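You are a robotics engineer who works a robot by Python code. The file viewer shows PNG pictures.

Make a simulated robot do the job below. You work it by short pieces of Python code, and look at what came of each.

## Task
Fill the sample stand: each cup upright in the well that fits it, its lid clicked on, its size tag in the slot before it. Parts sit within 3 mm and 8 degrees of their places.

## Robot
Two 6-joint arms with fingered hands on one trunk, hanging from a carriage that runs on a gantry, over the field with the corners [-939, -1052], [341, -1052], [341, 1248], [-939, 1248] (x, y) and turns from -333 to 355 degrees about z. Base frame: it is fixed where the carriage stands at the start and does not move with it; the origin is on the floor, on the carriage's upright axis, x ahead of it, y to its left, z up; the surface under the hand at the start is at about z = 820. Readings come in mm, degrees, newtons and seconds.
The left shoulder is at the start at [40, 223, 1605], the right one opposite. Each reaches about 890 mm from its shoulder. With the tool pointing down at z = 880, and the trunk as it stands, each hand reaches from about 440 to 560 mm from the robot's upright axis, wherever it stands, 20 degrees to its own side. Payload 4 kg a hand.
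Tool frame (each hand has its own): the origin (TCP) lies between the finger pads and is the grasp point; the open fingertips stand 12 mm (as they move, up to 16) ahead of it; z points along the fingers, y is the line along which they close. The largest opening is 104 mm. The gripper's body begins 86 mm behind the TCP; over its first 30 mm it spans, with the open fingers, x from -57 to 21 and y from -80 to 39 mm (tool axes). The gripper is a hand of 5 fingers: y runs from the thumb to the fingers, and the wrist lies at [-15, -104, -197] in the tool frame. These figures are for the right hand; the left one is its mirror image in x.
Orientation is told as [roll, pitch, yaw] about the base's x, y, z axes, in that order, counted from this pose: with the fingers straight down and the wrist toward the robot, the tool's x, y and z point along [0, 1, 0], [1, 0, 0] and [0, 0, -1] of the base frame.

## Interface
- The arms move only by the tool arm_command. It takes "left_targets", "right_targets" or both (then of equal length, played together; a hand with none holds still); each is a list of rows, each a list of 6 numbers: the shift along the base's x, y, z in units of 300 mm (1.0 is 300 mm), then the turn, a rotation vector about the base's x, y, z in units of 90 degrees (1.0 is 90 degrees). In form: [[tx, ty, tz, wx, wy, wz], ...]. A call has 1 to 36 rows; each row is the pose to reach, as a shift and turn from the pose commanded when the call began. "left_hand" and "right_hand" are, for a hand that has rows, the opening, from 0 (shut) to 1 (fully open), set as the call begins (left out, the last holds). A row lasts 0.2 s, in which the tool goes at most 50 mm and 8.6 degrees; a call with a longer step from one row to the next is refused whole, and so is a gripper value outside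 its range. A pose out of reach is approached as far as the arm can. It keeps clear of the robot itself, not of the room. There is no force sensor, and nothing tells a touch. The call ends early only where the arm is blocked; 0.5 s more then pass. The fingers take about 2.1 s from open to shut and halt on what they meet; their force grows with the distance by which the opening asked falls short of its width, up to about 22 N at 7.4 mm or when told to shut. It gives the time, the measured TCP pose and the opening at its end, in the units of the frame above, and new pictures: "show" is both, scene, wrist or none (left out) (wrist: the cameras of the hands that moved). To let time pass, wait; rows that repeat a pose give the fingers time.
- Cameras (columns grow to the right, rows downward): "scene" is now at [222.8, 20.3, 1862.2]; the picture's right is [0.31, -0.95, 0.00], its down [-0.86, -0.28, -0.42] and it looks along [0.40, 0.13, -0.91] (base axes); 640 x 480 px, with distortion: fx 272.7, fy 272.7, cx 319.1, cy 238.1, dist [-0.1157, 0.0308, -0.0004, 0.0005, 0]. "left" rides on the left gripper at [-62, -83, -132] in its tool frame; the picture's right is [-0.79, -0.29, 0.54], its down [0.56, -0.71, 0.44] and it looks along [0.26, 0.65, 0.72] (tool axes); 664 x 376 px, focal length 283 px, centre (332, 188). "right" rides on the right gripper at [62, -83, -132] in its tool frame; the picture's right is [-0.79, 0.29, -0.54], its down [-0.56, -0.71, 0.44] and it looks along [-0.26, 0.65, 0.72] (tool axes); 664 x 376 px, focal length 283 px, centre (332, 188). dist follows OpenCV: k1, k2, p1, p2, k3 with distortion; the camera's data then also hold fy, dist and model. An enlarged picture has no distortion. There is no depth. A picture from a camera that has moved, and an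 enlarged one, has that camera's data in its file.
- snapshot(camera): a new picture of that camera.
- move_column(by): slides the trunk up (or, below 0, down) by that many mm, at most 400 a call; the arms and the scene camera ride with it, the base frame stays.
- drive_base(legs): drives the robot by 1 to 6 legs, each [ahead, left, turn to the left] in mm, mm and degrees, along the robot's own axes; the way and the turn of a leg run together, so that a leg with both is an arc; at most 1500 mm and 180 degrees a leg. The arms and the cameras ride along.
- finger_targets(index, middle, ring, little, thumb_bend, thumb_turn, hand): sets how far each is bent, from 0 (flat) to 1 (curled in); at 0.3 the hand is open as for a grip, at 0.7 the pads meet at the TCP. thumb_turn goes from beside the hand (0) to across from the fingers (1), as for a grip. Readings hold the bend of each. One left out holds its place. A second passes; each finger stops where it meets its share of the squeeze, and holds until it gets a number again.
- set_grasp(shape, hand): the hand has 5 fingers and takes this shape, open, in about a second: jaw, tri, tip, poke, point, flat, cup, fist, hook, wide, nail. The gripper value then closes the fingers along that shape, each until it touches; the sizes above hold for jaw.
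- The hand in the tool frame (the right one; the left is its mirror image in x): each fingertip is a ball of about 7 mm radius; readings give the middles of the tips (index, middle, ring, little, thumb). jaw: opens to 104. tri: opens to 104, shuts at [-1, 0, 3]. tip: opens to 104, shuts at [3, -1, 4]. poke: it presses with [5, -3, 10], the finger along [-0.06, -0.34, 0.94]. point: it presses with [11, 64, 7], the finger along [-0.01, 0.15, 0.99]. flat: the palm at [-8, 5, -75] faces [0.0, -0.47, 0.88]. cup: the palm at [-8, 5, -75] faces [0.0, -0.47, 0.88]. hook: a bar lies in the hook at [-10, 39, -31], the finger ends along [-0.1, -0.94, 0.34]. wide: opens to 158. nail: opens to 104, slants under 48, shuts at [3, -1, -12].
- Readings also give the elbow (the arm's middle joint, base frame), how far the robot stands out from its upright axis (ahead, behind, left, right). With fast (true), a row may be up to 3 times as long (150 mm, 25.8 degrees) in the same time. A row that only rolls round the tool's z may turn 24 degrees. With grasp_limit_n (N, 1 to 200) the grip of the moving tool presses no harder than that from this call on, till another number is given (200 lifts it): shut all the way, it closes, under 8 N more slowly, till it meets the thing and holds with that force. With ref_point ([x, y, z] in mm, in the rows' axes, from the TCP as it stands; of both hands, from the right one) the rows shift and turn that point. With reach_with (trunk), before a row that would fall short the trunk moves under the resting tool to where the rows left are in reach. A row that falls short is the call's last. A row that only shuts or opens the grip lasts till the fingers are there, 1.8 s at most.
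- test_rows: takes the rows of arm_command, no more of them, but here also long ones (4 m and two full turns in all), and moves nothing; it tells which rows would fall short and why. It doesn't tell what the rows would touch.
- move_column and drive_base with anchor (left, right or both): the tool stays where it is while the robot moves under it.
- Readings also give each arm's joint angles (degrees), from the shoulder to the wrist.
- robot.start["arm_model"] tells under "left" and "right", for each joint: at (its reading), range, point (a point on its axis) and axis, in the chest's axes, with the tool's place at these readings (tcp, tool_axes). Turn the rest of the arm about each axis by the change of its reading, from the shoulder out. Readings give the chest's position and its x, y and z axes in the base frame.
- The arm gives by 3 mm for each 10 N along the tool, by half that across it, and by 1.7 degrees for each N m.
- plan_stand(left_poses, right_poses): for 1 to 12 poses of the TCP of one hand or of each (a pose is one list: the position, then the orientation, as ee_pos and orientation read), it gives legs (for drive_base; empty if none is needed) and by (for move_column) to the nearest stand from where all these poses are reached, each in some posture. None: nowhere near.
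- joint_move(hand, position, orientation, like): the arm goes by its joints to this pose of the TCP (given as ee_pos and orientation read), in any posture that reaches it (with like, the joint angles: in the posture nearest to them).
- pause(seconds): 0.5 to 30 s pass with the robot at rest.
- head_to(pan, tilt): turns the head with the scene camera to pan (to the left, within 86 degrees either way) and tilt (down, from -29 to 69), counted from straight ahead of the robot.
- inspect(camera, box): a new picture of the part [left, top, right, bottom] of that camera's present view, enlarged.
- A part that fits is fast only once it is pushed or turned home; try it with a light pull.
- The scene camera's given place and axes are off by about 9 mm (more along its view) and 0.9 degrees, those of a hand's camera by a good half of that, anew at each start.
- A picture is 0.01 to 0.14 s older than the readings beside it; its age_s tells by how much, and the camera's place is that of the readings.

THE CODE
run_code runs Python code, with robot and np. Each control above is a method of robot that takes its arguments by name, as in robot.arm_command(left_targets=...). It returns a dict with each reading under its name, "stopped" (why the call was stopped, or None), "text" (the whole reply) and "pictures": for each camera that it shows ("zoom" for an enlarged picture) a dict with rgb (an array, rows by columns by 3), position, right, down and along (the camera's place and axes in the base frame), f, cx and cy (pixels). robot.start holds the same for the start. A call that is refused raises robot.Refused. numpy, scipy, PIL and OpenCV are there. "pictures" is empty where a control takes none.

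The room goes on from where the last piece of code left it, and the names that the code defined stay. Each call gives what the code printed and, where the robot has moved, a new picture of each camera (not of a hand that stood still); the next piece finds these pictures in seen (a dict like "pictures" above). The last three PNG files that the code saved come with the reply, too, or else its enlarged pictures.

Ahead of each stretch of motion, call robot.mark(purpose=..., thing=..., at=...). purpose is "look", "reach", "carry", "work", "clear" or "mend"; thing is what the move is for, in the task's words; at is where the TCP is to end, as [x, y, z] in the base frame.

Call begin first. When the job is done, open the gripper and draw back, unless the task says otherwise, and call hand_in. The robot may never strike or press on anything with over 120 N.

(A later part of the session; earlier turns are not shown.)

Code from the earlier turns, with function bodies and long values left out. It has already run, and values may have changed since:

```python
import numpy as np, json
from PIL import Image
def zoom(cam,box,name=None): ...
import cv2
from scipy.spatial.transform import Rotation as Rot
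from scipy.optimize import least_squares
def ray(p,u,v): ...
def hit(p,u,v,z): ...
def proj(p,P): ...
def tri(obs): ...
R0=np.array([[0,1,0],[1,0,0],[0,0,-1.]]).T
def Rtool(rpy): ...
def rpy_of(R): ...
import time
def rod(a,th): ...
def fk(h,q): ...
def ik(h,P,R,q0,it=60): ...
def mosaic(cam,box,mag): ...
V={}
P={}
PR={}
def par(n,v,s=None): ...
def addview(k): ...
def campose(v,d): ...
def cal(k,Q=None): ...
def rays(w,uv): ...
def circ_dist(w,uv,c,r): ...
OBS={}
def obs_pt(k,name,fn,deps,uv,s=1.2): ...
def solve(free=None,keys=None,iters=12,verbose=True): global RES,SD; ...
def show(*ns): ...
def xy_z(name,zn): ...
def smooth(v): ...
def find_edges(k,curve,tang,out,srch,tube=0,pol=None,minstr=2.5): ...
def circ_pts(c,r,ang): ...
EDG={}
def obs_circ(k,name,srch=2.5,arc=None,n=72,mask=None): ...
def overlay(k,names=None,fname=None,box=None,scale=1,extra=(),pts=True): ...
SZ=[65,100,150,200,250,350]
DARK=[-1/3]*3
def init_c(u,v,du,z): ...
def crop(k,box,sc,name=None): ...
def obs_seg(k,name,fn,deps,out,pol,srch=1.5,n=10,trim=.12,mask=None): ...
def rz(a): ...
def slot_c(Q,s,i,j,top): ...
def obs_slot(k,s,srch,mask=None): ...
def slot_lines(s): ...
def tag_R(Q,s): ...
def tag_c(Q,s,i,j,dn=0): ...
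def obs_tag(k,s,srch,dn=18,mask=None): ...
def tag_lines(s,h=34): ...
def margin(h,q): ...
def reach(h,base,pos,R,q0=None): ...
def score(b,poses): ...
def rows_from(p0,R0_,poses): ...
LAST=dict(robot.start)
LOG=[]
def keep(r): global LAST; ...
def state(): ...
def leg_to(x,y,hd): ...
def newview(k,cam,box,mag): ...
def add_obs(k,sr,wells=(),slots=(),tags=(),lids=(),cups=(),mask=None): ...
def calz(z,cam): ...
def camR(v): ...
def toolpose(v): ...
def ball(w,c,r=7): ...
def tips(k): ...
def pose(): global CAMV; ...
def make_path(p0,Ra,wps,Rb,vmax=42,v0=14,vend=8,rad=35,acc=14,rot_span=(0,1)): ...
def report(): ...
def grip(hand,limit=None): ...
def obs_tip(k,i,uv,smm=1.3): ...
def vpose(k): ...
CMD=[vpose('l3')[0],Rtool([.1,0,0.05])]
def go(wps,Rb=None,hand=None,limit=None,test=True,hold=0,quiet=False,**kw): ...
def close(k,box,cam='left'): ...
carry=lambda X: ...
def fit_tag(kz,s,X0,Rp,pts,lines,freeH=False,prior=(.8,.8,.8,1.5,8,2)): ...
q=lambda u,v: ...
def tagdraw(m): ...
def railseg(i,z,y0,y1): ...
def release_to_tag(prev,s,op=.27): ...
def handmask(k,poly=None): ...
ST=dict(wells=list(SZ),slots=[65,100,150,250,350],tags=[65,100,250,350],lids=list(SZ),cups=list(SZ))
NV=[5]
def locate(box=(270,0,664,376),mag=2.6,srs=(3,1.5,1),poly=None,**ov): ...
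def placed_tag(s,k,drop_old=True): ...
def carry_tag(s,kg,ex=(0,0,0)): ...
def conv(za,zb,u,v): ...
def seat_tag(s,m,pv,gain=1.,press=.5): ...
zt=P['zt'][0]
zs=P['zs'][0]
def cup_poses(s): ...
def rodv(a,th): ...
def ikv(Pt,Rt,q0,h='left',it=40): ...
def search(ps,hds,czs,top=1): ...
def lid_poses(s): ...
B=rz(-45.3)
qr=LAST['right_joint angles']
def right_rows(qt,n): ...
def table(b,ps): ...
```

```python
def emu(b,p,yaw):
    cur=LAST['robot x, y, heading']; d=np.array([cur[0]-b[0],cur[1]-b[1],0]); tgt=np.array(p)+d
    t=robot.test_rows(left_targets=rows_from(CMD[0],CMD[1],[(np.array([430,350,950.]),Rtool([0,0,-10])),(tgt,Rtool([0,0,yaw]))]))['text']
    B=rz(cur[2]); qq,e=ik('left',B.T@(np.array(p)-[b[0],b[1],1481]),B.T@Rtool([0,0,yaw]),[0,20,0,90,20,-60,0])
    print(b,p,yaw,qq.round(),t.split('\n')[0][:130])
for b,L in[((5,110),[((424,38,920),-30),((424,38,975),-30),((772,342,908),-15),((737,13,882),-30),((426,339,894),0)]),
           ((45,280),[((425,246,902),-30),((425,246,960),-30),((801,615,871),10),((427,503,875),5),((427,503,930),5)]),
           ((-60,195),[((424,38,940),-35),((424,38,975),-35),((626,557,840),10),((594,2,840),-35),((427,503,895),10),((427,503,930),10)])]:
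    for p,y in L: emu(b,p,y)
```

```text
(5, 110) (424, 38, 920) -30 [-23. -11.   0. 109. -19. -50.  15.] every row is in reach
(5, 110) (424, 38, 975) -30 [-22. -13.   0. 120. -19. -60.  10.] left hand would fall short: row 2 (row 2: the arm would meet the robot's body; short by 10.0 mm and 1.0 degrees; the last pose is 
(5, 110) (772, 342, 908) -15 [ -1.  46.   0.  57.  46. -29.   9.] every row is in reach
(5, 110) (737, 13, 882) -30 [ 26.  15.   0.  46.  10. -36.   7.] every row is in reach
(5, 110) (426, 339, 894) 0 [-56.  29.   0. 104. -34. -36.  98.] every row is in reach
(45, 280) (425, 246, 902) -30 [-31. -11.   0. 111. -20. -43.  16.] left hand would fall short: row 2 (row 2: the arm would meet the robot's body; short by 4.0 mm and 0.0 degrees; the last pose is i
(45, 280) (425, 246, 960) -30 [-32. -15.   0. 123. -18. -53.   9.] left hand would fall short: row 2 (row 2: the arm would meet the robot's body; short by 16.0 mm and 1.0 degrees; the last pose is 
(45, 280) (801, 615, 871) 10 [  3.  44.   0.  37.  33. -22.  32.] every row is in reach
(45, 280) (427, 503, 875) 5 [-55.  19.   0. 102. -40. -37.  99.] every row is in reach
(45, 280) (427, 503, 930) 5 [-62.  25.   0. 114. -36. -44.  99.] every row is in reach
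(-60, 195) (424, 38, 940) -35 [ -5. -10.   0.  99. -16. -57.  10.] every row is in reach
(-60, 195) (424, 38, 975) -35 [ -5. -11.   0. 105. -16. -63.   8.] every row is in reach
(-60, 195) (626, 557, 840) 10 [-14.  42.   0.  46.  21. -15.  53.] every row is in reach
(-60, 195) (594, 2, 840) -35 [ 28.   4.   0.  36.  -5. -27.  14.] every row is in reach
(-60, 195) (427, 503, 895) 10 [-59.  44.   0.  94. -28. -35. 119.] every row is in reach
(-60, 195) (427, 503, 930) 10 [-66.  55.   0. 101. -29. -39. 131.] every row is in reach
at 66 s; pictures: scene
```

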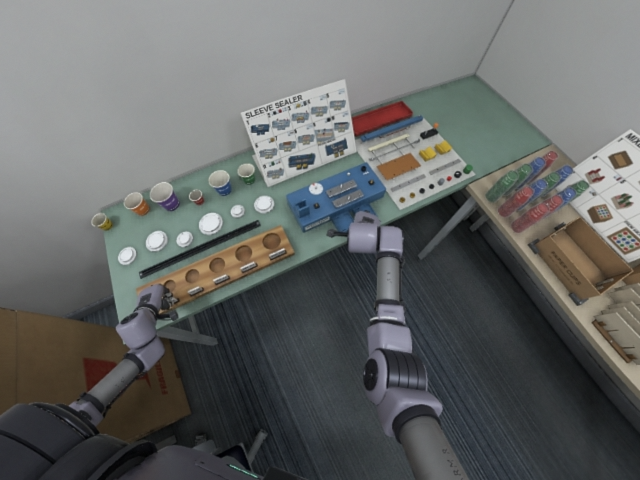

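```python
def drive(x,y,hd=None):
    b0=np.array(LAST['robot x, y, heading']); r0=np.array(LAST['left_ee_pos']); hd=b0[2] if hd is None else hd
    e0=CMD[0]-r0; y0=LAST['left_orientation'][2]
    keep(robot.drive_base(legs=[leg_to(x,y,hd)]))
    CMD[0]=np.array(LAST['left_ee_pos'])+e0; CMD[1]=rz(LAST['left_orientation'][2]-y0)@CMD[1]; state()
p=CMD[0].copy()
robot.mark(purpose='clear',thing='100 ml size tag',at=[float(p[0]),float(p[1]),915.])
keep(robot.arm_command(left_targets=[[0]*6],left_hand=.27))
C=P['C350']; zg=zt+P['Ch350'][0]-4
robot.mark(purpose='reach',thing='350 ml cup',at=[float(C[0]),float(C[1]),float(zg)])
path=make_path(p,CMD[1],[[p[0],p[1],935],[C[0]-171-25,C[1]+120,975]],Rtool([0,0,-20]),rad=[40],v0=18,vend=14,rot_span=(.2,1))
rows=rows_from(p,CMD[1],path); rr,_,_=right_rows([33,-7,0,76,156,60,-165],len(rows))
t=robot.test_rows(left_targets=rows,right_targets=rr)['text']; print(len(rows),t[:100]); assert t.startswith('every row')
keep(robot.arm_command(left_targets=rows,right_targets=rr,left_hand=.4)); CMD[:]=path[-1]; report()
drive(-5,90)
ST.update(slots=[],tags=[])
OPENPOLY=[(-50,150),(195,102),(252,106),(305,140),(345,165),(355,230),(385,290),(410,376),(410,450),(-50,450)]
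k,pv,Rv=locate(poly=OPENPOLY)
overlay(k,[f'{a}{s}' for s in SZ for a in('rim','base','lidtop')],'o1.png',scale=.8);
```

```text
9 every row is in reach
left fingertips at the last pose, as now bent (base frame): [[593.0, 448.0, 97
t 70.3 tcp [576.26 461.94 974.57] rpy [ -0.32  -0.01 -20.24] read [575.2, 462.6, 974.4] open 41.0 tips [[-7.8, 28.3, 3.4], [10.0, 27.6, 4.0], [25.9, -6.4, -55.3], [42.6, -10.2, -62.0], [-0.2, -29.5, 3.4]]
t 72.1 L [746.0, 343.8, 973.3] [-0.2, 0.1, -20.1] open 41.0 base [-10.0, 95.0, -45.1] chest z 1479.9 q [-20.4, 60.4, 0.0, 74.5, 53.4, -26.6, 20.0]
iters 4 rms 0.4 n 118 worst [(('l15', 'base65'), 0.9), (('l15', 'base250'), 0.6), (('l15', 'rim65'), 0.4), (('l15', 'rim250'), 0.3), (('l15', 'lidtop350'), 0.2)]
l15 vis [746.54 342.57 974.45] [ -0.21  -0.05 -20.16] vis-cmd [ 0.06 -0.59  0.55] vis-read [ 0.54 -1.23  1.15] sd [0.23 0.25 0.28]
at 72 s; pictures: scene, right, left, o1.png
```

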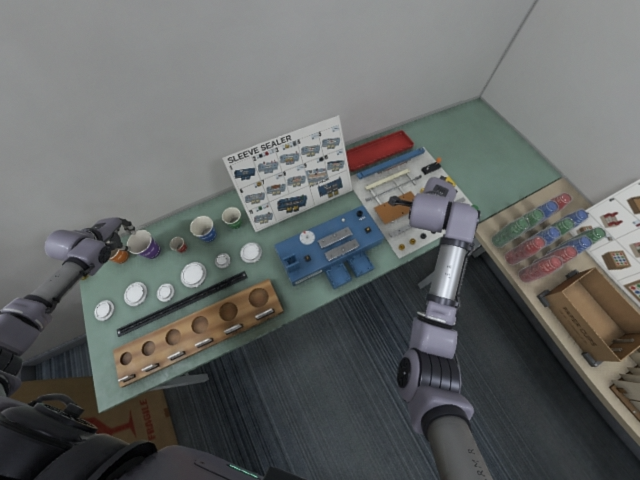

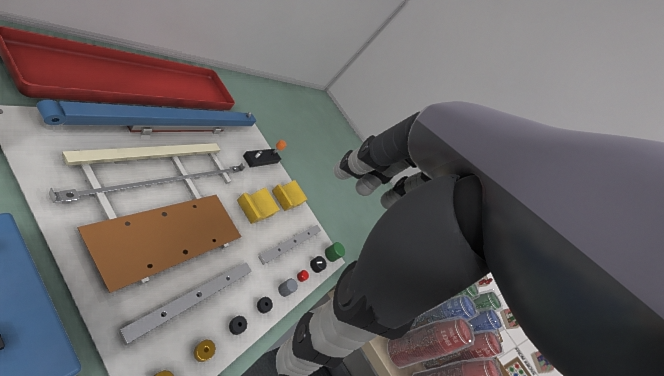

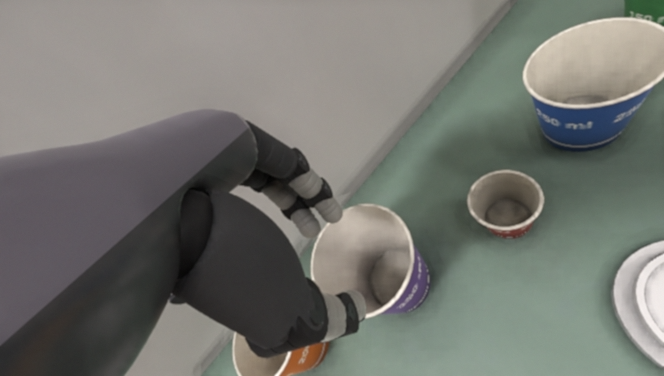

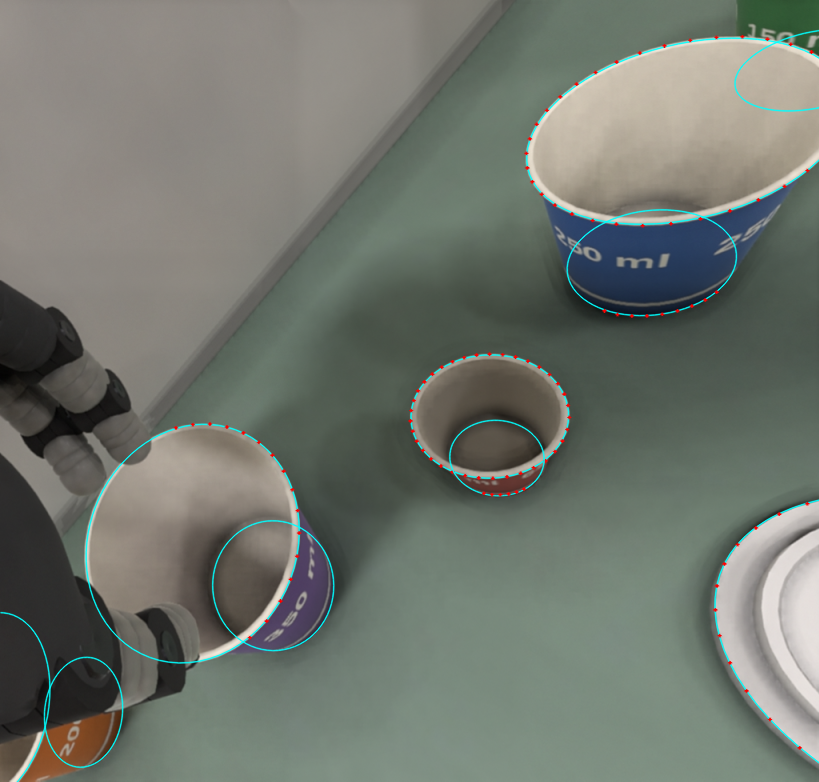

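```python
newview('s2','scene',[105,255,295,395],6)
for sr in(3,1.5):
    add_obs('s2',sr,wells=SZ,lids=[250,100,350,65]); solve(free=['v_s2'],keys=[q_ for q_ in OBS if q_[0]=='s2'],verbose=False)
for s in SZ: placed_tag(s,'s2',drop_old=s in(65,100,250))
overlay('s2',[],'o1.png',scale=.9);
ST['cups']=[65,100,150,200,250]
tg=np.r_[P['C350'],zt+P['Ch350'][0]-6]; p0,Ra=CMD
mid=tg+[0,0,32]; Rb=Rtool([0,0,-20])
path=[(p0+(mid-p0)*f,Rb) for f in np.linspace(0,1,8)[1:]]+[(tg+[0,0,d],Rb) for d in(22,12,4,0)]
keep(robot.arm_command(left_targets=rows_from(p0,Ra,path),left_hand=1.)); CMD[:]=path[-1]; report()
z=zoom('left',[250,110,470,376],'o2.png')
```

```text
placed tag 65 top - ideal [  30.07   78.87 -126.62] yaw,lean [-1.62 -1.09] sd [10.67 29.27 45.32]
placed tag 100 top - ideal [  30.86   71.1  -133.47] yaw,lean [-0.83 -1.1 ] sd [ 8.71 20.54 37.16]
placed tag 150 top - ideal [ 0.57 -1.01 -0.02] yaw,lean [-0.62  0.4 ] sd [0.18 0.09 0.34]
placed tag 200 top - ideal [ 0.06 -0.69  0.03] yaw,lean [-1.54  0.23] sd [0.17 0.09 0.35]
placed tag 250 top - ideal [-3.67 -2.53 14.06] yaw,lean [-1.34 -1.38] sd [ 2.69  2.56 11.59]
placed tag 350 top - ideal [0.37 0.86 0.18] yaw,lean [-0.18 -0.17] sd [0.17 0.09 0.33]
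t 75.2 tcp [770.77 342.04 905.76] rpy [ -0.25  -0.02 -20.1 ] read [771.6, 341.9, 905.8] open 98.1 tips [[-11.1, 57.1, 3.6], [10.0, 58.9, 4.5], [25.9, -6.4, -55.3], [42.6, -10.2, -62.0], [-0.8, -58.9, 2.3]]
at 75 s; pictures: scene, left, o1.png, o2.png
```

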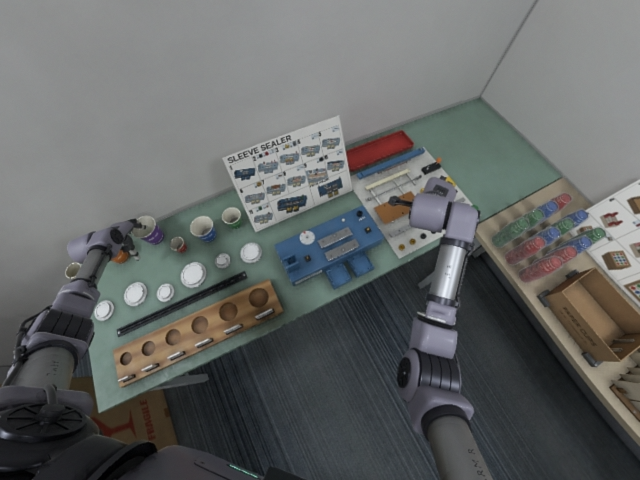

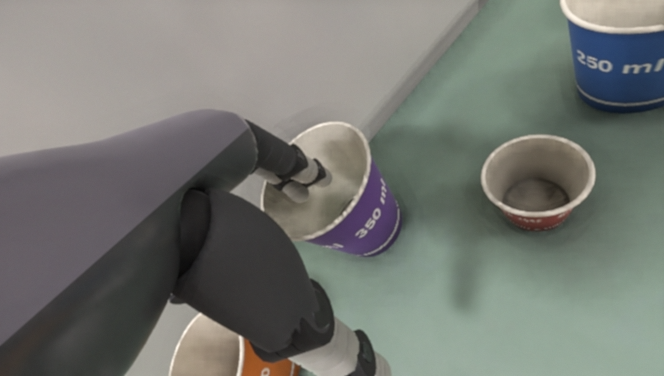

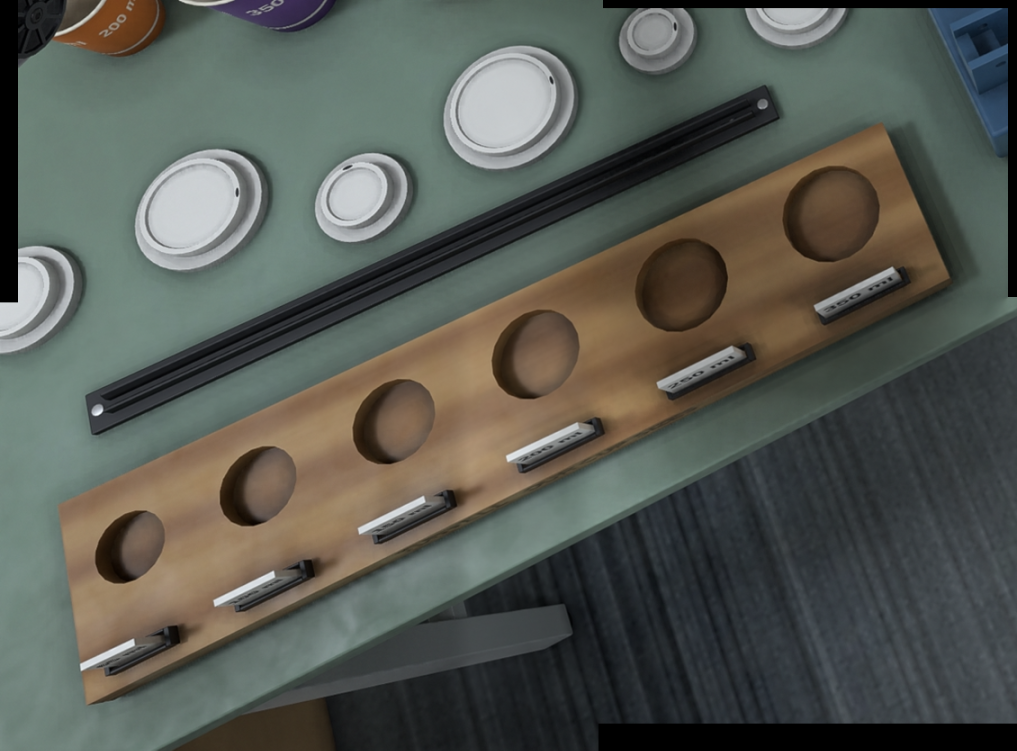

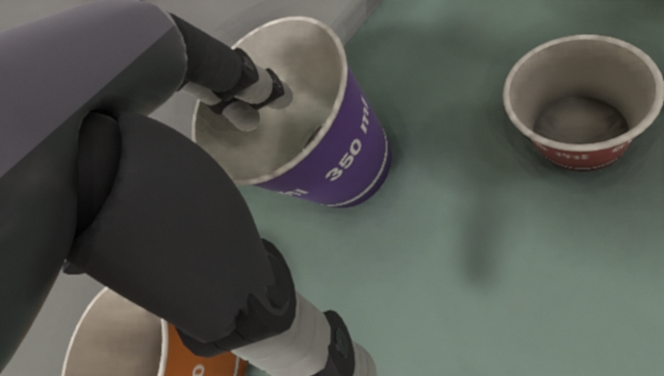

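```python
print(LAST['left_bend'],LAST['left_opening'],LOG[-1].get('stopped'))
k,pv,Rv=locate(box=(230,0,664,376),mag=3,poly=OPENPOLY,cups=[65,250],lids=[],wells=[])
close(k,[235,110,425,270]); overlay(k+'z',[],'o1.png',scale=1.5,extra=[circ_pts(np.r_[P['C350'],zt],30.7,np.linspace(0,6.3,50))[0]]+[ball(cal(k+'z'),c) for c in tips(k)[:2]])
zs3=zoom('scene',[100,195,206,275],'o2.png')
```

```text
[0.31, 0.3, 0.95, 0.96, 0.34, 0.98] 98.1 None
iters 4 rms 0.82 n 60 worst [(('l16', 'base65'), 1.3), (('l16', 'rim65'), 0.8), (('l16', 'rim250'), 0.6), (('l16', 'base250'), 0.3)]
l16 vis [771.8  341.32 907.02] [ -0.26  -0.01 -20.15] vis-cmd [ 0.13 -0.64  0.83] vis-read [ 0.2  -0.58  1.22] sd [0.24 0.24 0.25]
at 79 s; pictures: o1.png, o2.png
```

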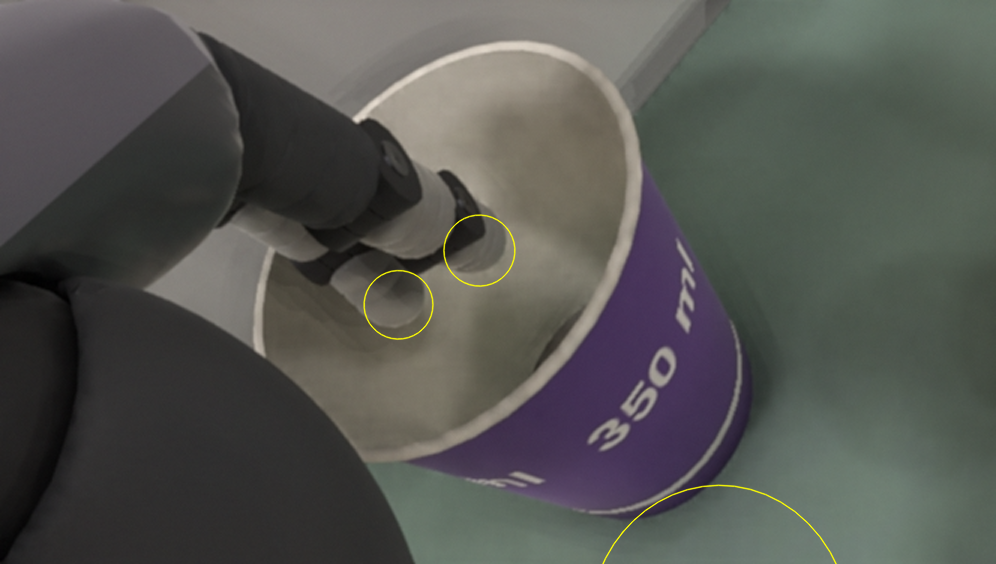

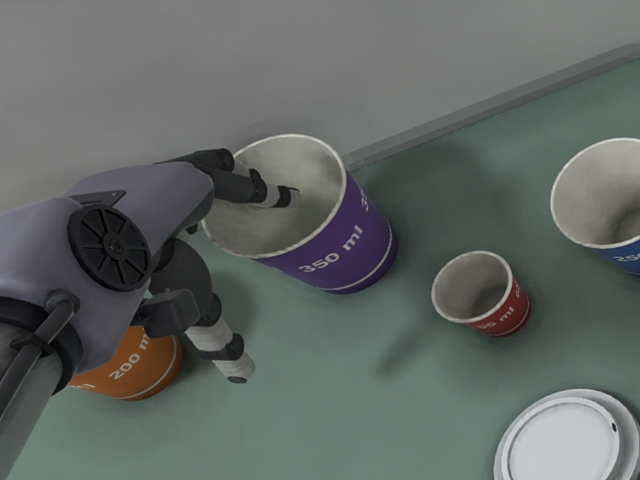

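```python
def forget(*names):
    for key in list(OBS):
        if key[1] in names: OBS.pop(key); EDG.pop(key,None)
def freeze(s):
    for n in(f'Ch{s}',f'Cr{s}',f'Cb{s}',f'Lr{s}'): PR[n]=(P[n].copy(),np.array([.02]))
r=keep(robot.pause(seconds=.5)) if False else None
zs3['cam']='scene'; V['s3']=zs3; addview('s3'); PR['v_s3'][1][:3]=1.
for sr in(3,1.5):
    add_obs('s3',sr,cups=[65,250],lids=[350]); solve(free=['v_s3'],keys=[q_ for q_ in OBS if q_[0]=='s3'],verbose=False)
w1,w2=cal(k+'z'),cal('s3'); q15=lambda u,v:np.array([u+.5,v+.5])/1.5-.5
rim1=np.array([q15(*a) for a in[(362,113),(430,64),(520,40),(590,66),(636,140),(636,240),(598,320),(500,420),(400,462),(254,320),(268,255)]])
rim2=np.array([(250,143),(292,134),(330,145),(346,180),(334,220),(290,251),(245,258),(204,232)],float)
base1=np.array([q15(*a) for a in[(752,385),(738,445),(700,490),(650,516)]]); base2=np.array([(398,245),(385,275),(345,293)],float)
def cupres(x,s,data):
    R=Rot.from_rotvec([x[3],x[4],0],degrees=True).as_matrix(); out=[]
    for w,uv,which in data:
        ww=dict(w); ww['position']=R.T@(w['position']-x[:3])
        for a in('right','down','along'): ww[a]=R.T@w[a]
        out.append(circ_dist(ww,uv,np.array([0,0,P[f'Ch{s}'][0]]),P[f'Cr{s}'][0])[0]-1.3 if which=='rim' else circ_dist(ww,uv,np.zeros(3),P[f'Cb{s}'][0])[0])
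    return np.concatenate(out)
o=least_squares(cupres,[835,330,zt,0,0],args=(350,[(w1,rim1,'rim'),(w2,rim2,'rim'),(w1,base1,'base'),(w2,base2,'base')]),loss='soft_l1',f_scale=.5)
print(o.x,np.abs(o.fun).max(),zt); print('tips',tips(k)); print(robot.snapshot(camera='left')['text'])
```

```text
[824.02 315.58 820.66  -0.12  -0.29] 1.5050983509132603 821.217917311108
tips [[820.55 311.87 902.31]
 [829.49 331.07 901.31]
 [773.71 368.69 961.03]
 [775.89 385.71 967.65]
 [715.16 361.41 903.53]]
taken
at 81 s; pictures: none, as the robot has not moved
```

```python
forget('rim350','base350'); freeze(350); P['C350'][:]=o.x[:2]
C=P['C350']; zg=zt+P['Ch350'][0]-6; p=CMD[0].copy()
for y in(45,55,60):
    B=rz(LAST['robot x, y, heading'][2]); print(y,ik('left',B.T@(np.r_[C,zg]-LAST['chest position']),B.T@Rtool([0,0,y]),[0,20,0,90,20,-60,0]))
Rb=Rtool([0,0,55]); Ra=CMD[1]; zh=zg+34
path=[(p+[0,0,10],Ra),(p+[0,0,24],Ra)]
n=11
for i in range(1,n+1):
    f=i/n; g=max(0,(f-.25)/.75); g=g*g*(3-2*g)
    path.append((np.r_[p[:2]+(C-p[:2])*g,zh],Rtool([0,0,-20+75*f])))
pts_=np.array([[-20,68,0],[19,74,-20],[58,35,-50],[-77,-83,-132]])
print('max x on the way',max((pp+pts_@R.T)[:,0].max() for pp,R in path))
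t=robot.test_rows(left_targets=rows_from(p,Ra,path+[(np.r_[C,zg],Rb)]))['text']; print(t[:200])
```

```text
45 (array([ 39.66,  32.19,   0.  ,   5.97, -13.03, -37.44,  78.4 ]), np.float64(32.65950254163115))
55 (array([ 35.02,  31.34,   0.  ,  17.  ,  -9.66, -49.91,  84.49]), np.float64(45.12785861731258))
60 (array([ 35.68,  30.89,   0.  ,  17.  ,  -9.88, -53.2 ,  88.03]), np.float64(51.95828527145372))
max x on the way 882.1460798755371
left hand would fall short: row 13, 14 (row 13: the arm is stretched; short by 2.0 mm and 6.0 degrees; the last pose is in reach with the trunk moved by -150.0 mm; with reach_with the robot looks for
at 83 s; pictures: scene
```

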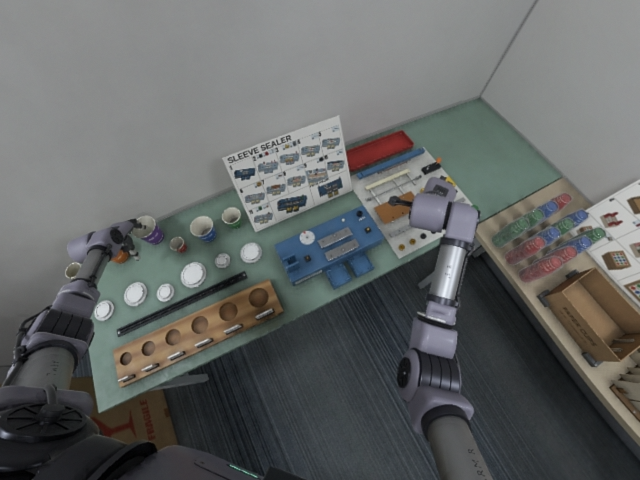

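```python
def qof(b,p,yaw):
    B=rz(b[2]); m,qq=ikv((B.T@(np.array(p)-[b[0],b[1],1480.5]))[None],(B.T@Rtool([0,0,yaw]))[None],[0,20,0,90,20,-60,0]); return qq[0].round().astype(int)[[0,1,3,4,5,6]],round(m[0])
for b in[(42,69,-45),(45,40,-45),(30,95,-45),(60,20,-45),(50,60,-40)]:
    print(b,'cup',qof(b,(*C,zg),50),qof(b,(*C,zg),55),'well',qof(b,(424,38,920),-30),qof(b,(424,38,960),-30),'w150',qof(b,(426,339,930),10))
a=zoom('left',[300,150,410,260]); b_=zoom('left',[300,150,410,260]); print(np.abs(cv2.GaussianBlur(a['rgb'].astype(float),(0,0),3)-cv2.GaussianBlur(b_['rgb'].astype(float),(0,0),3)).max())
a['cam']='left'; V['tmp']=a; P['v_tmp']=P['v_'+k]; overlay('tmp',['rim350','base350'],'o1.png');
```

```text
(42, 69, -45) cup (array([ 19,  35,  35,  -5, -54,  86]), 12) (array([ 23,  34,  31,  -7, -55,  90]), 9) well (array([-32, -12, 115, -18, -46,  14]), 11) (array([-32, -14, 123, -17, -53,   9]), 9) w150 (array([-68,  33, 111, -38, -44, 114]), -2)
(45, 40, -45) cup (array([ 17,  37,  36,  -2, -52,  85]), 13) (array([ 20,  36,  31,  -4, -54,  89]), 9) well (array([-35,  -8, 117, -16, -45,  16]), 15) (array([-36,  -9, 125, -15, -52,  12]), 14) w150 (array([-72,  38, 108, -42, -41, 125]), -6)
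(30, 95, -45) cup (array([ 27,  32,  26, -10, -51,  87]), 6) (array([ 33,  32,  17, -14, -50,  91]), -1) well (array([-27, -13, 112, -20, -48,  14]), 10) (array([-27, -16, 120, -19, -55,   9]), 7) w150 (array([-63,  29, 113, -33, -47, 105]), 3)
(60, 20, -45) cup (array([ 10,  39,  43,   2, -54,  87]), 18) (array([ 12,  38,  40,   0, -56,  90]), 16) well (array([-40,  -7, 118, -16, -42,  17]), 16) (array([-41,  -8, 127, -14, -49,  13]), 15) w150 (array([-76,  39, 106, -48, -40, 133]), -10)
(50, 60, -40) cup (array([ 25,  30,  31, -11, -52,  84]), 9) (array([ 29,  30,  26, -14, -53,  89]), 6) well (array([-30, -15, 114, -16, -47,   5]), 8) (array([-31, -18, 122, -16, -53,   0]), 5) w150 (array([-64,  32, 112, -35, -43, 106]), 2)
8.286153912059973
at 85 s; pictures: o1.png
```

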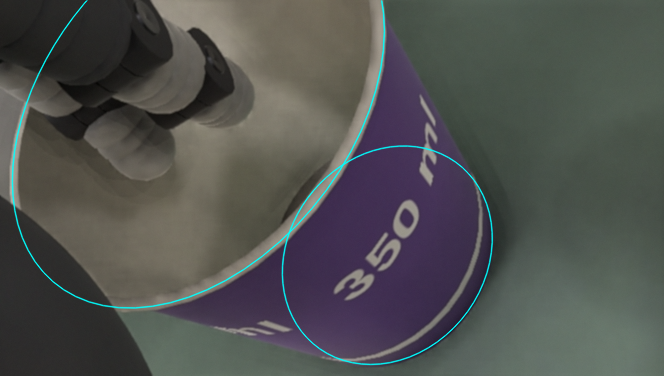

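```python
robot.mark(purpose='mend',thing='350 ml cup',at=[float(C[0]),float(C[1]),float(zg)])
b0=LAST['robot x, y, heading']; d=np.array([47-b0[0],28-b0[1]]); Cx=C-d-[10,0]
path=[(p+[0,0,10],Ra),(p+[0,0,25],Ra)]; zh=zg+38
for i in range(1,11):
    f=i/10; path.append((np.r_[p[:2]+(Cx-p[:2])*f,zh],Rtool([0,0,-20+75*f])))
rows=rows_from(p,Ra,path); t=robot.test_rows(left_targets=rows)['text']; assert t.startswith('every row'),t
keep(robot.arm_command(left_targets=rows,left_hand=1.)); CMD[:]=path[-1]; report()
drive(47,28)
zs4=zoom('scene',[95,195,201,275],'o2.png')
```

```text
t 88.1 tcp [756.73 380.55 945.08] rpy [-0.34  0.24 54.85] read [757.3, 381.9, 944.1] open 98.1 tips [[-11.1, 57.1, 3.6], [10.0, 58.9, 4.5], [25.9, -6.4, -55.3], [42.6, -10.2, -62.0], [-0.8, -58.9, 2.3]]
t 89.6 L [811.0, 317.1, 943.0] [0.0, 0.2, 54.8] open 98.1 base [48.4, 28.3, -45.1] chest z 1480.6 q [5.0, 42.5, 0.0, 55.4, 6.1, -65.5, 91.7]
at 90 s; pictures: scene, right, left, o2.png
```

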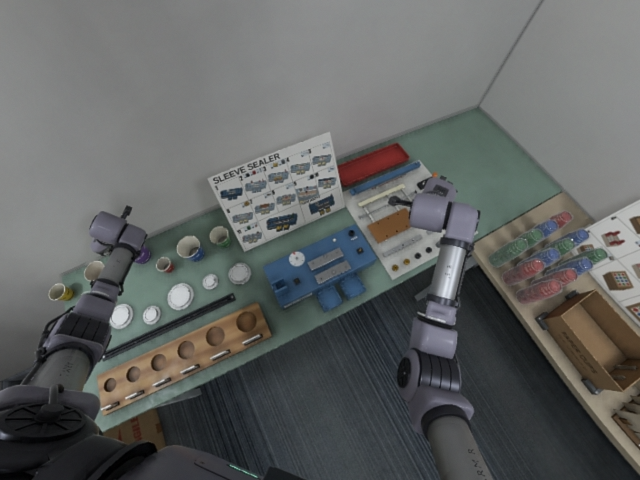

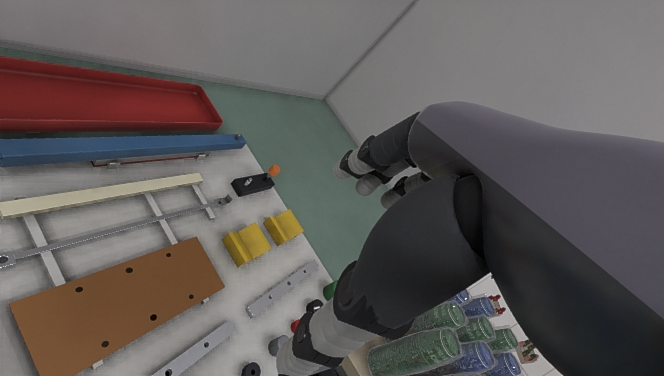

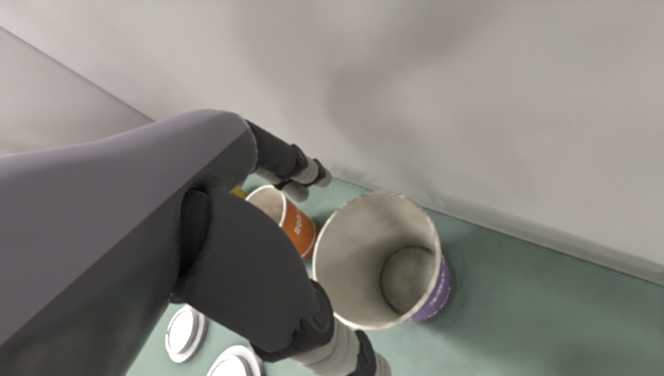

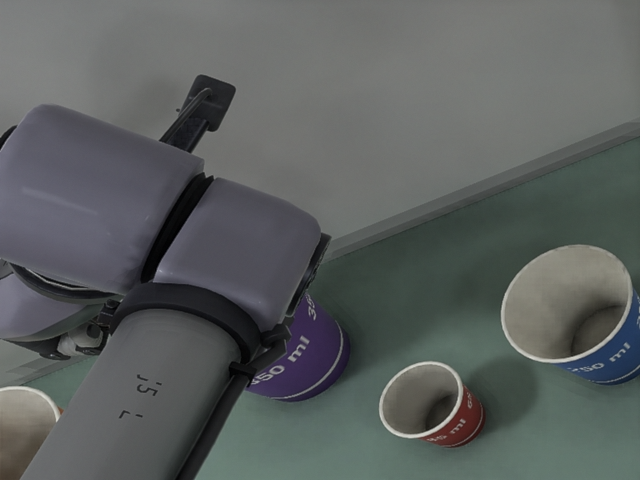

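```python
k=f'l{NV[0]}'; NV[0]+=1; newview(k,'left',[235,170,470,376],3)
TIGHT=[(-50,150),(195,102),(252,106),(305,140),(340,170),(310,205),(312,270),(340,305),(385,330),(410,376),(410,450),(-50,450)]
for sr in(3,1.5,1):
    obs_circ(k,'rim350',sr,mask=handmask(k,TIGHT)); obs_circ(k,'rim200',sr,mask=handmask(k,[(-50,100),(245,100),(245,190),(283,220),(310,270),(310,400),(-50,400)]))
    if sr<2: obs_circ(k,'base350',sr,mask=handmask(k,TIGHT))
    solve(free=['v_'+k,'C350'],keys=[q_ for q_ in OBS if q_[0]==k],verbose=sr==1)
pv,Rv=vpose(k); print(P['C350'],C,pv,CMD[0],P['v_'+k])
overlay(k,['rim350','base350','rim200'],'o1.png',scale=1.3,extra=[ball(cal(k),c) for c in tips(k)]);
```

```text
iters 5 rms 1.01 n 73 worst [(('l17', 'rim200'), 1.2), (('l17', 'rim350'), 0.9)]
[824.5  315.41] [824.5  315.41] [812.86 316.74 944.07] [811.12 317.38 943.09] [ 0.83 -0.82 -0.01  0.07  0.06  0.01]
at 92 s; pictures: o1.png
```

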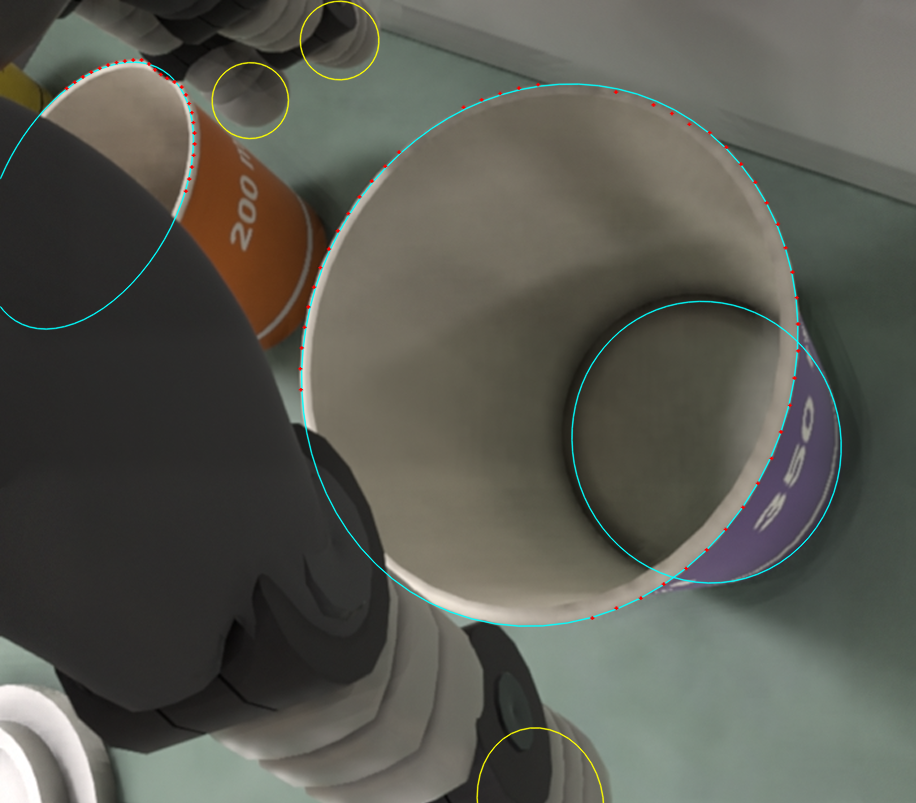

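```python
CMD[0]=pv.copy(); C=P['C350'].copy()
robot.mark(purpose='reach',thing='350 ml cup',at=[float(C[0]),float(C[1]),float(zg)])
p0,Ra=CMD; path=[(np.r_[p0[:2]+(C-p0[:2])*f,z_],Ra) for f,z_ in[(.6,940),(1,934),(1,925),(1,915),(1,908),(1,zg)]]
keep(robot.arm_command(left_targets=rows_from(p0,Ra,path))); CMD[:]=path[-1]; report()
z=zoom('left',[250,130,500,376],'o1.png')
```

```text
t 93.2 tcp [823.95 313.86 907.78] rpy [-0.17  0.09 54.77] read [824.4, 315.0, 906.7] open 98.1 tips [[-11.1, 57.1, 3.6], [10.0, 58.9, 4.5], [25.9, -6.4, -55.3], [42.6, -10.2, -62.0], [-0.8, -58.9, 2.3]]
at 93 s; pictures: scene, left, o1.png
```

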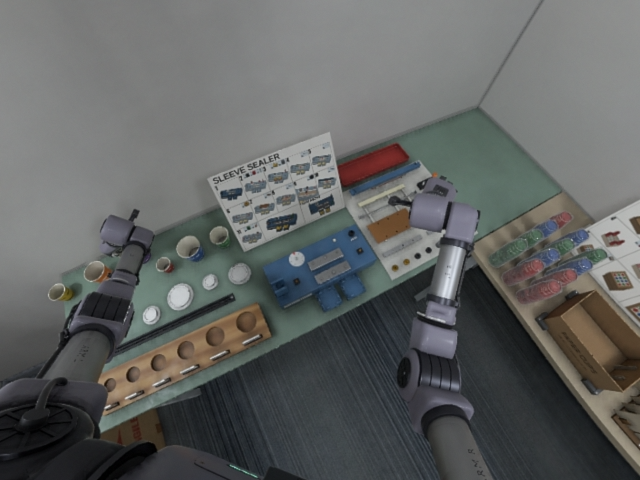

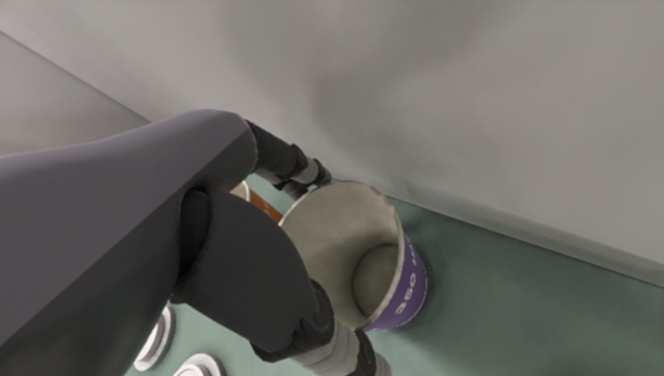

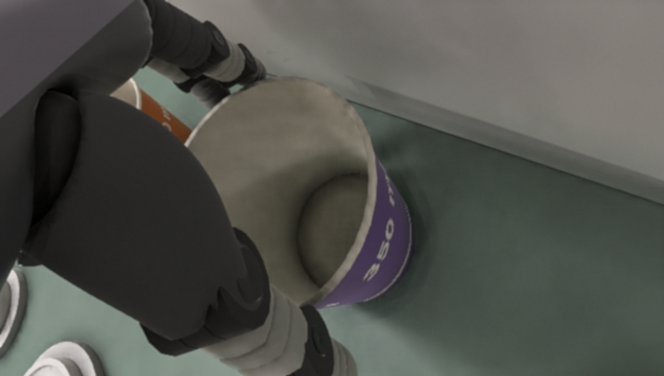

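```python
grip(0,6); print(LAST['left_bend'])
z=zoom('left',[250,130,500,376],'o1.png')
```

```text
t 96.1 tcp [823.73 314.34 907.84] rpy [-0.16  0.06 54.79] read [824.2, 315.5, 906.8] open 93.7 tips [[-10.6, 53.8, 3.6], [10.1, 50.3, 4.2], [25.9, -6.4, -55.3], [42.6, -10.2, -62.0], [-0.4, -55.0, 3.3]]
[0.33, 0.37, 0.95, 0.96, 0.32, 0.98]
at 96 s; pictures: scene, left, o1.png
```

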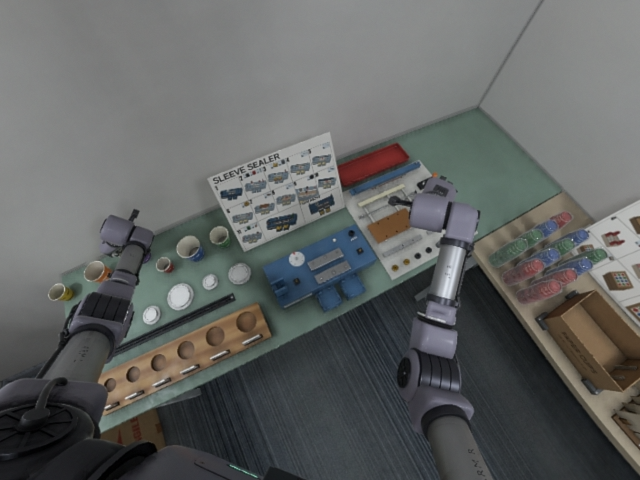

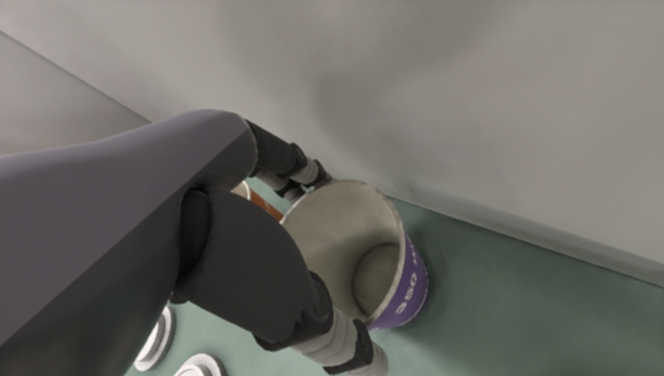

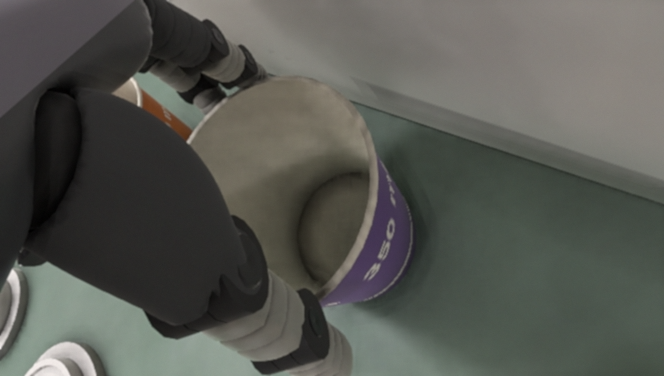

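```python
W=P['W350']
robot.mark(purpose='carry',thing='350 ml cup',at=[float(W[0]),float(W[1]),float(zg+12.5)])
pg,Rg=CMD[0].copy(),CMD[1].copy()
p0,Ra=CMD; path=[(p0+[dx,0,dz],Ra) for dx,dz in[(0,4),(-1,12),(-4,22)]]
keep(robot.arm_command(left_targets=rows_from(p0,Ra,path))); CMD[:]=path[-1]; report()
z=zoom('left',[250,130,500,376],'o1.png')
```

```text
t 97.2 tcp [816.85 315.83 928.66] rpy [-0.14  0.13 54.76] read [816.9, 314.7, 928.1] open 89.1 tips [[-10.0, 52.3, 5.3], [9.3, 43.8, 4.2], [25.6, -6.4, -60.2], [42.2, -10.1, -66.0], [-0.1, -51.4, 3.5]]
at 97 s; pictures: scene, left, o1.png
```

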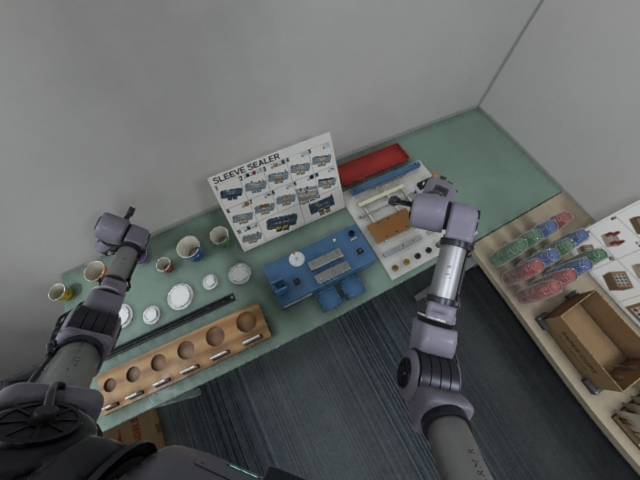

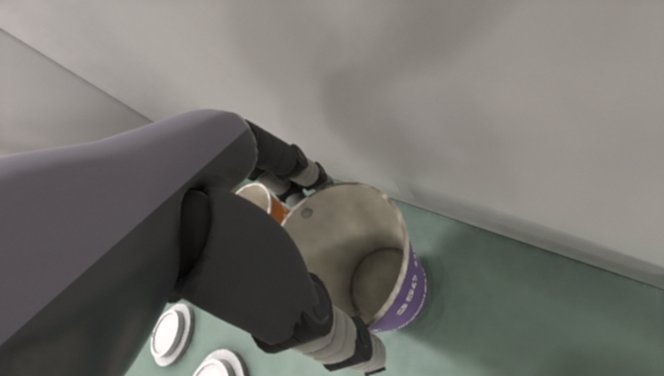

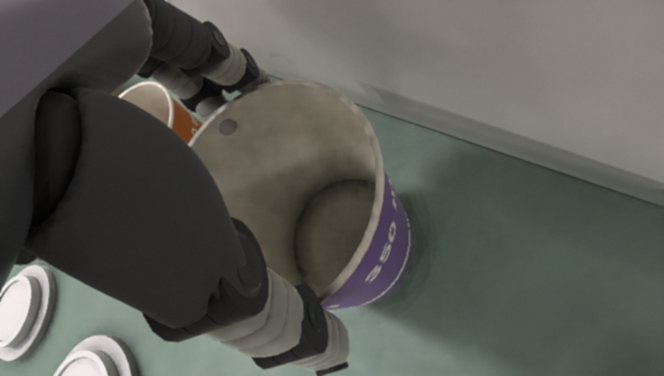

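```python
z1=zoom('left',[270,165,380,227],'o1.png'); time.sleep(3); z2=zoom('left',[270,165,380,227],'o2.png'); print(LAST['left_bend'])
```

```text
[0.35, 0.41, 0.98, 0.99, 0.34, 0.98]
at 97 s; pictures: o1.png, o2.png
```

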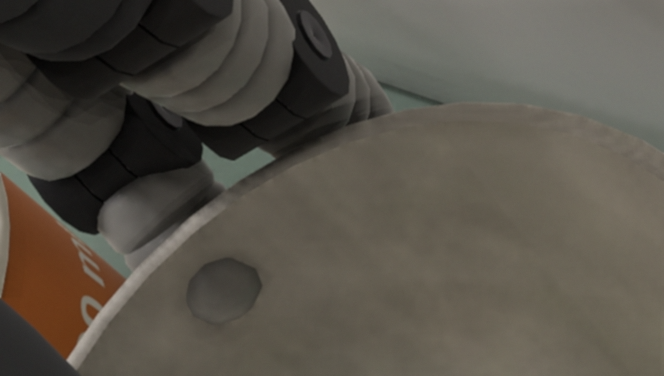

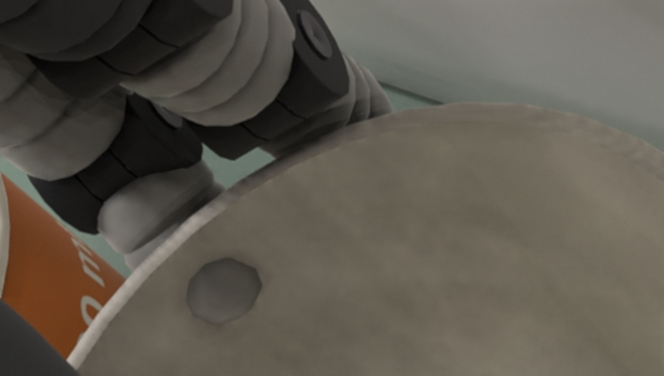

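```python
def tilted(w,x):
    R=Rot.from_rotvec([x[3],x[4],0],degrees=True).as_matrix(); ww=dict(w); ww['position']=R.T@(w['position']-x[:3])
    for a in('right','down','along'): ww[a]=R.T@w[a]
    return ww,R
def fit_round(k,x0,circs,mask,srs=(3,2,1.2,1),prior=(3,3,3,4,4),fname=None,scale=1.3,box=None):
    """circs: (r,h,tube,pol,side) in the body's frame. x: base centre and tilt."""
    x=np.array(x0,float); w=cal(k)
    for sr in srs:
        R=tilted(w,x)[1]; data=[]
        for r,h,tube,pol,side in circs:
            X,T,U=circ_pts(np.array([0,0,h]),r,np.radians(np.arange(0,360,4.))); X=X@R.T+x[:3]; T=T@R.T; U=U@R.T
            vd=X-w['position']; vd/=np.linalg.norm(vd,axis=1)[:,None]; f=(U*vd).sum(1); kp=np.ones(len(X),bool) if side is None else (f>side[0])&(f<side[1])
            if kp.sum()<3: continue
            e,ok=find_edges(k,X[kp],T[kp],U[kp],sr,tube,pol)
            if mask is not None: ok&=mask(e)
            data.append((e[ok],r,h,tube))
        def res(x):
            ww,_=tilted(w,x); return np.r_[np.concatenate([(circ_dist(ww,e,np.array([0,0,h]),r)[0]-tube)/.25 for e,r,h,tube in data if len(e)]),(x-x0)/prior]
        o=least_squares(res,x,loss='cauchy'); x=o.x
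    sd=np.sqrt(np.diag(np.linalg.inv(o.jac.T@o.jac))); R=tilted(w,x)[1]
    print('round fit',x,'sd',sd,'n',[len(d[0]) for d in data],'median res mm',round(float(np.median(np.abs(o.fun[:-5]))*.25),2))
    if fname:
        EDG[(k,'_t')]=np.vstack([d[0] for d in data])
        overlay(k,['_t'],fname,box=box,scale=scale,extra=[circ_pts(np.array([0,0,h]),r+tube,np.linspace(0,6.2832,73))[0]@R.T+x[:3] for r,h,tube,_,_ in circs]); EDG.pop((k,'_t'))
    return x,R
def cup_circs(s): return [(P[f'Cr{s}'][0],P[f'Ch{s}'][0],1.3,DARK,None),(P[f'Cb{s}'][0],0,0,None,(-1,-.3))]
hv=np.r_[W,zs+9+(zg-zt)]
go([[790,322,966],[640,290,966],[W[0],W[1],964],hv],[0,0,-30],rad=[25,90,18],v0=10,vmax=38,rot_span=(.05,.85))
k,pv,Rv=locate(poly=[(-50,150),(195,102),(252,106),(305,140),(380,165),(440,240),(440,330),(410,450),(-50,450)],wells=[250,200])
Image.fromarray(V[k]['rgb']).save('o1.png')
```

```text
17 rows; cmd [423.66  37.54 941.51] [  0.   0. -30.]
t 101.1 tcp [421.61  37.42 943.53] rpy [ -0.09  -0.08 -30.14] read [421.5, 37.1, 943.0] open 77.9 tips [[-10.0, 44.5, 5.4], [9.8, 39.0, 4.5], [27.6, -4.2, -66.6], [43.0, -7.1, -71.2], [-0.5, -45.2, 4.4]]
Traceback (most recent call last):
  File "code67", line 30, in <module>
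    k,pv,Rv=locate(poly=[(-50,150),(195,102),(252,106),(305,140),(380,165),(440,240),(440,330),(410,450),(-50,450)],wells=[250,200])
            ~~~~~~^^^^^^^^^^^^^^^^^^^^^^^^^^^^^^^^^^^^^^^^^^^^^^^^^^^^^^^^^^^^^^^^^^^^^^^^^^^^^^^^^^^^^^^^^^^^^^^^^^^^^^^^^^^^^^^^^^
  File "code34", line 17, in locate
    add_obs(k,sr,mask=handmask(k,poly),**f); solve(free=['v_'+k],keys=[q for q in OBS if q[0]==k],verbose=sr==srs[-1])
                                             ~~~~~^^^^^^^^^^^^^^^^^^^^^^^^^^^^^^^^^^^^^^^^^^^^^^^^^^^^^^^^^^^^^^^^^^^^
  File "code9", line 42, in solve
    J=np.zeros((M,N)); r=np.concatenate([r0[k] for k in keys])
                         ~~~~~~~~~~~~~~^^^^^^^^^^^^^^^^^^^^^^^
ValueError: need at least one array to concatenate
at 101 s; pictures: scene, left, 378_zoom.png, 379_zoom.png, 380_zoom.png
```

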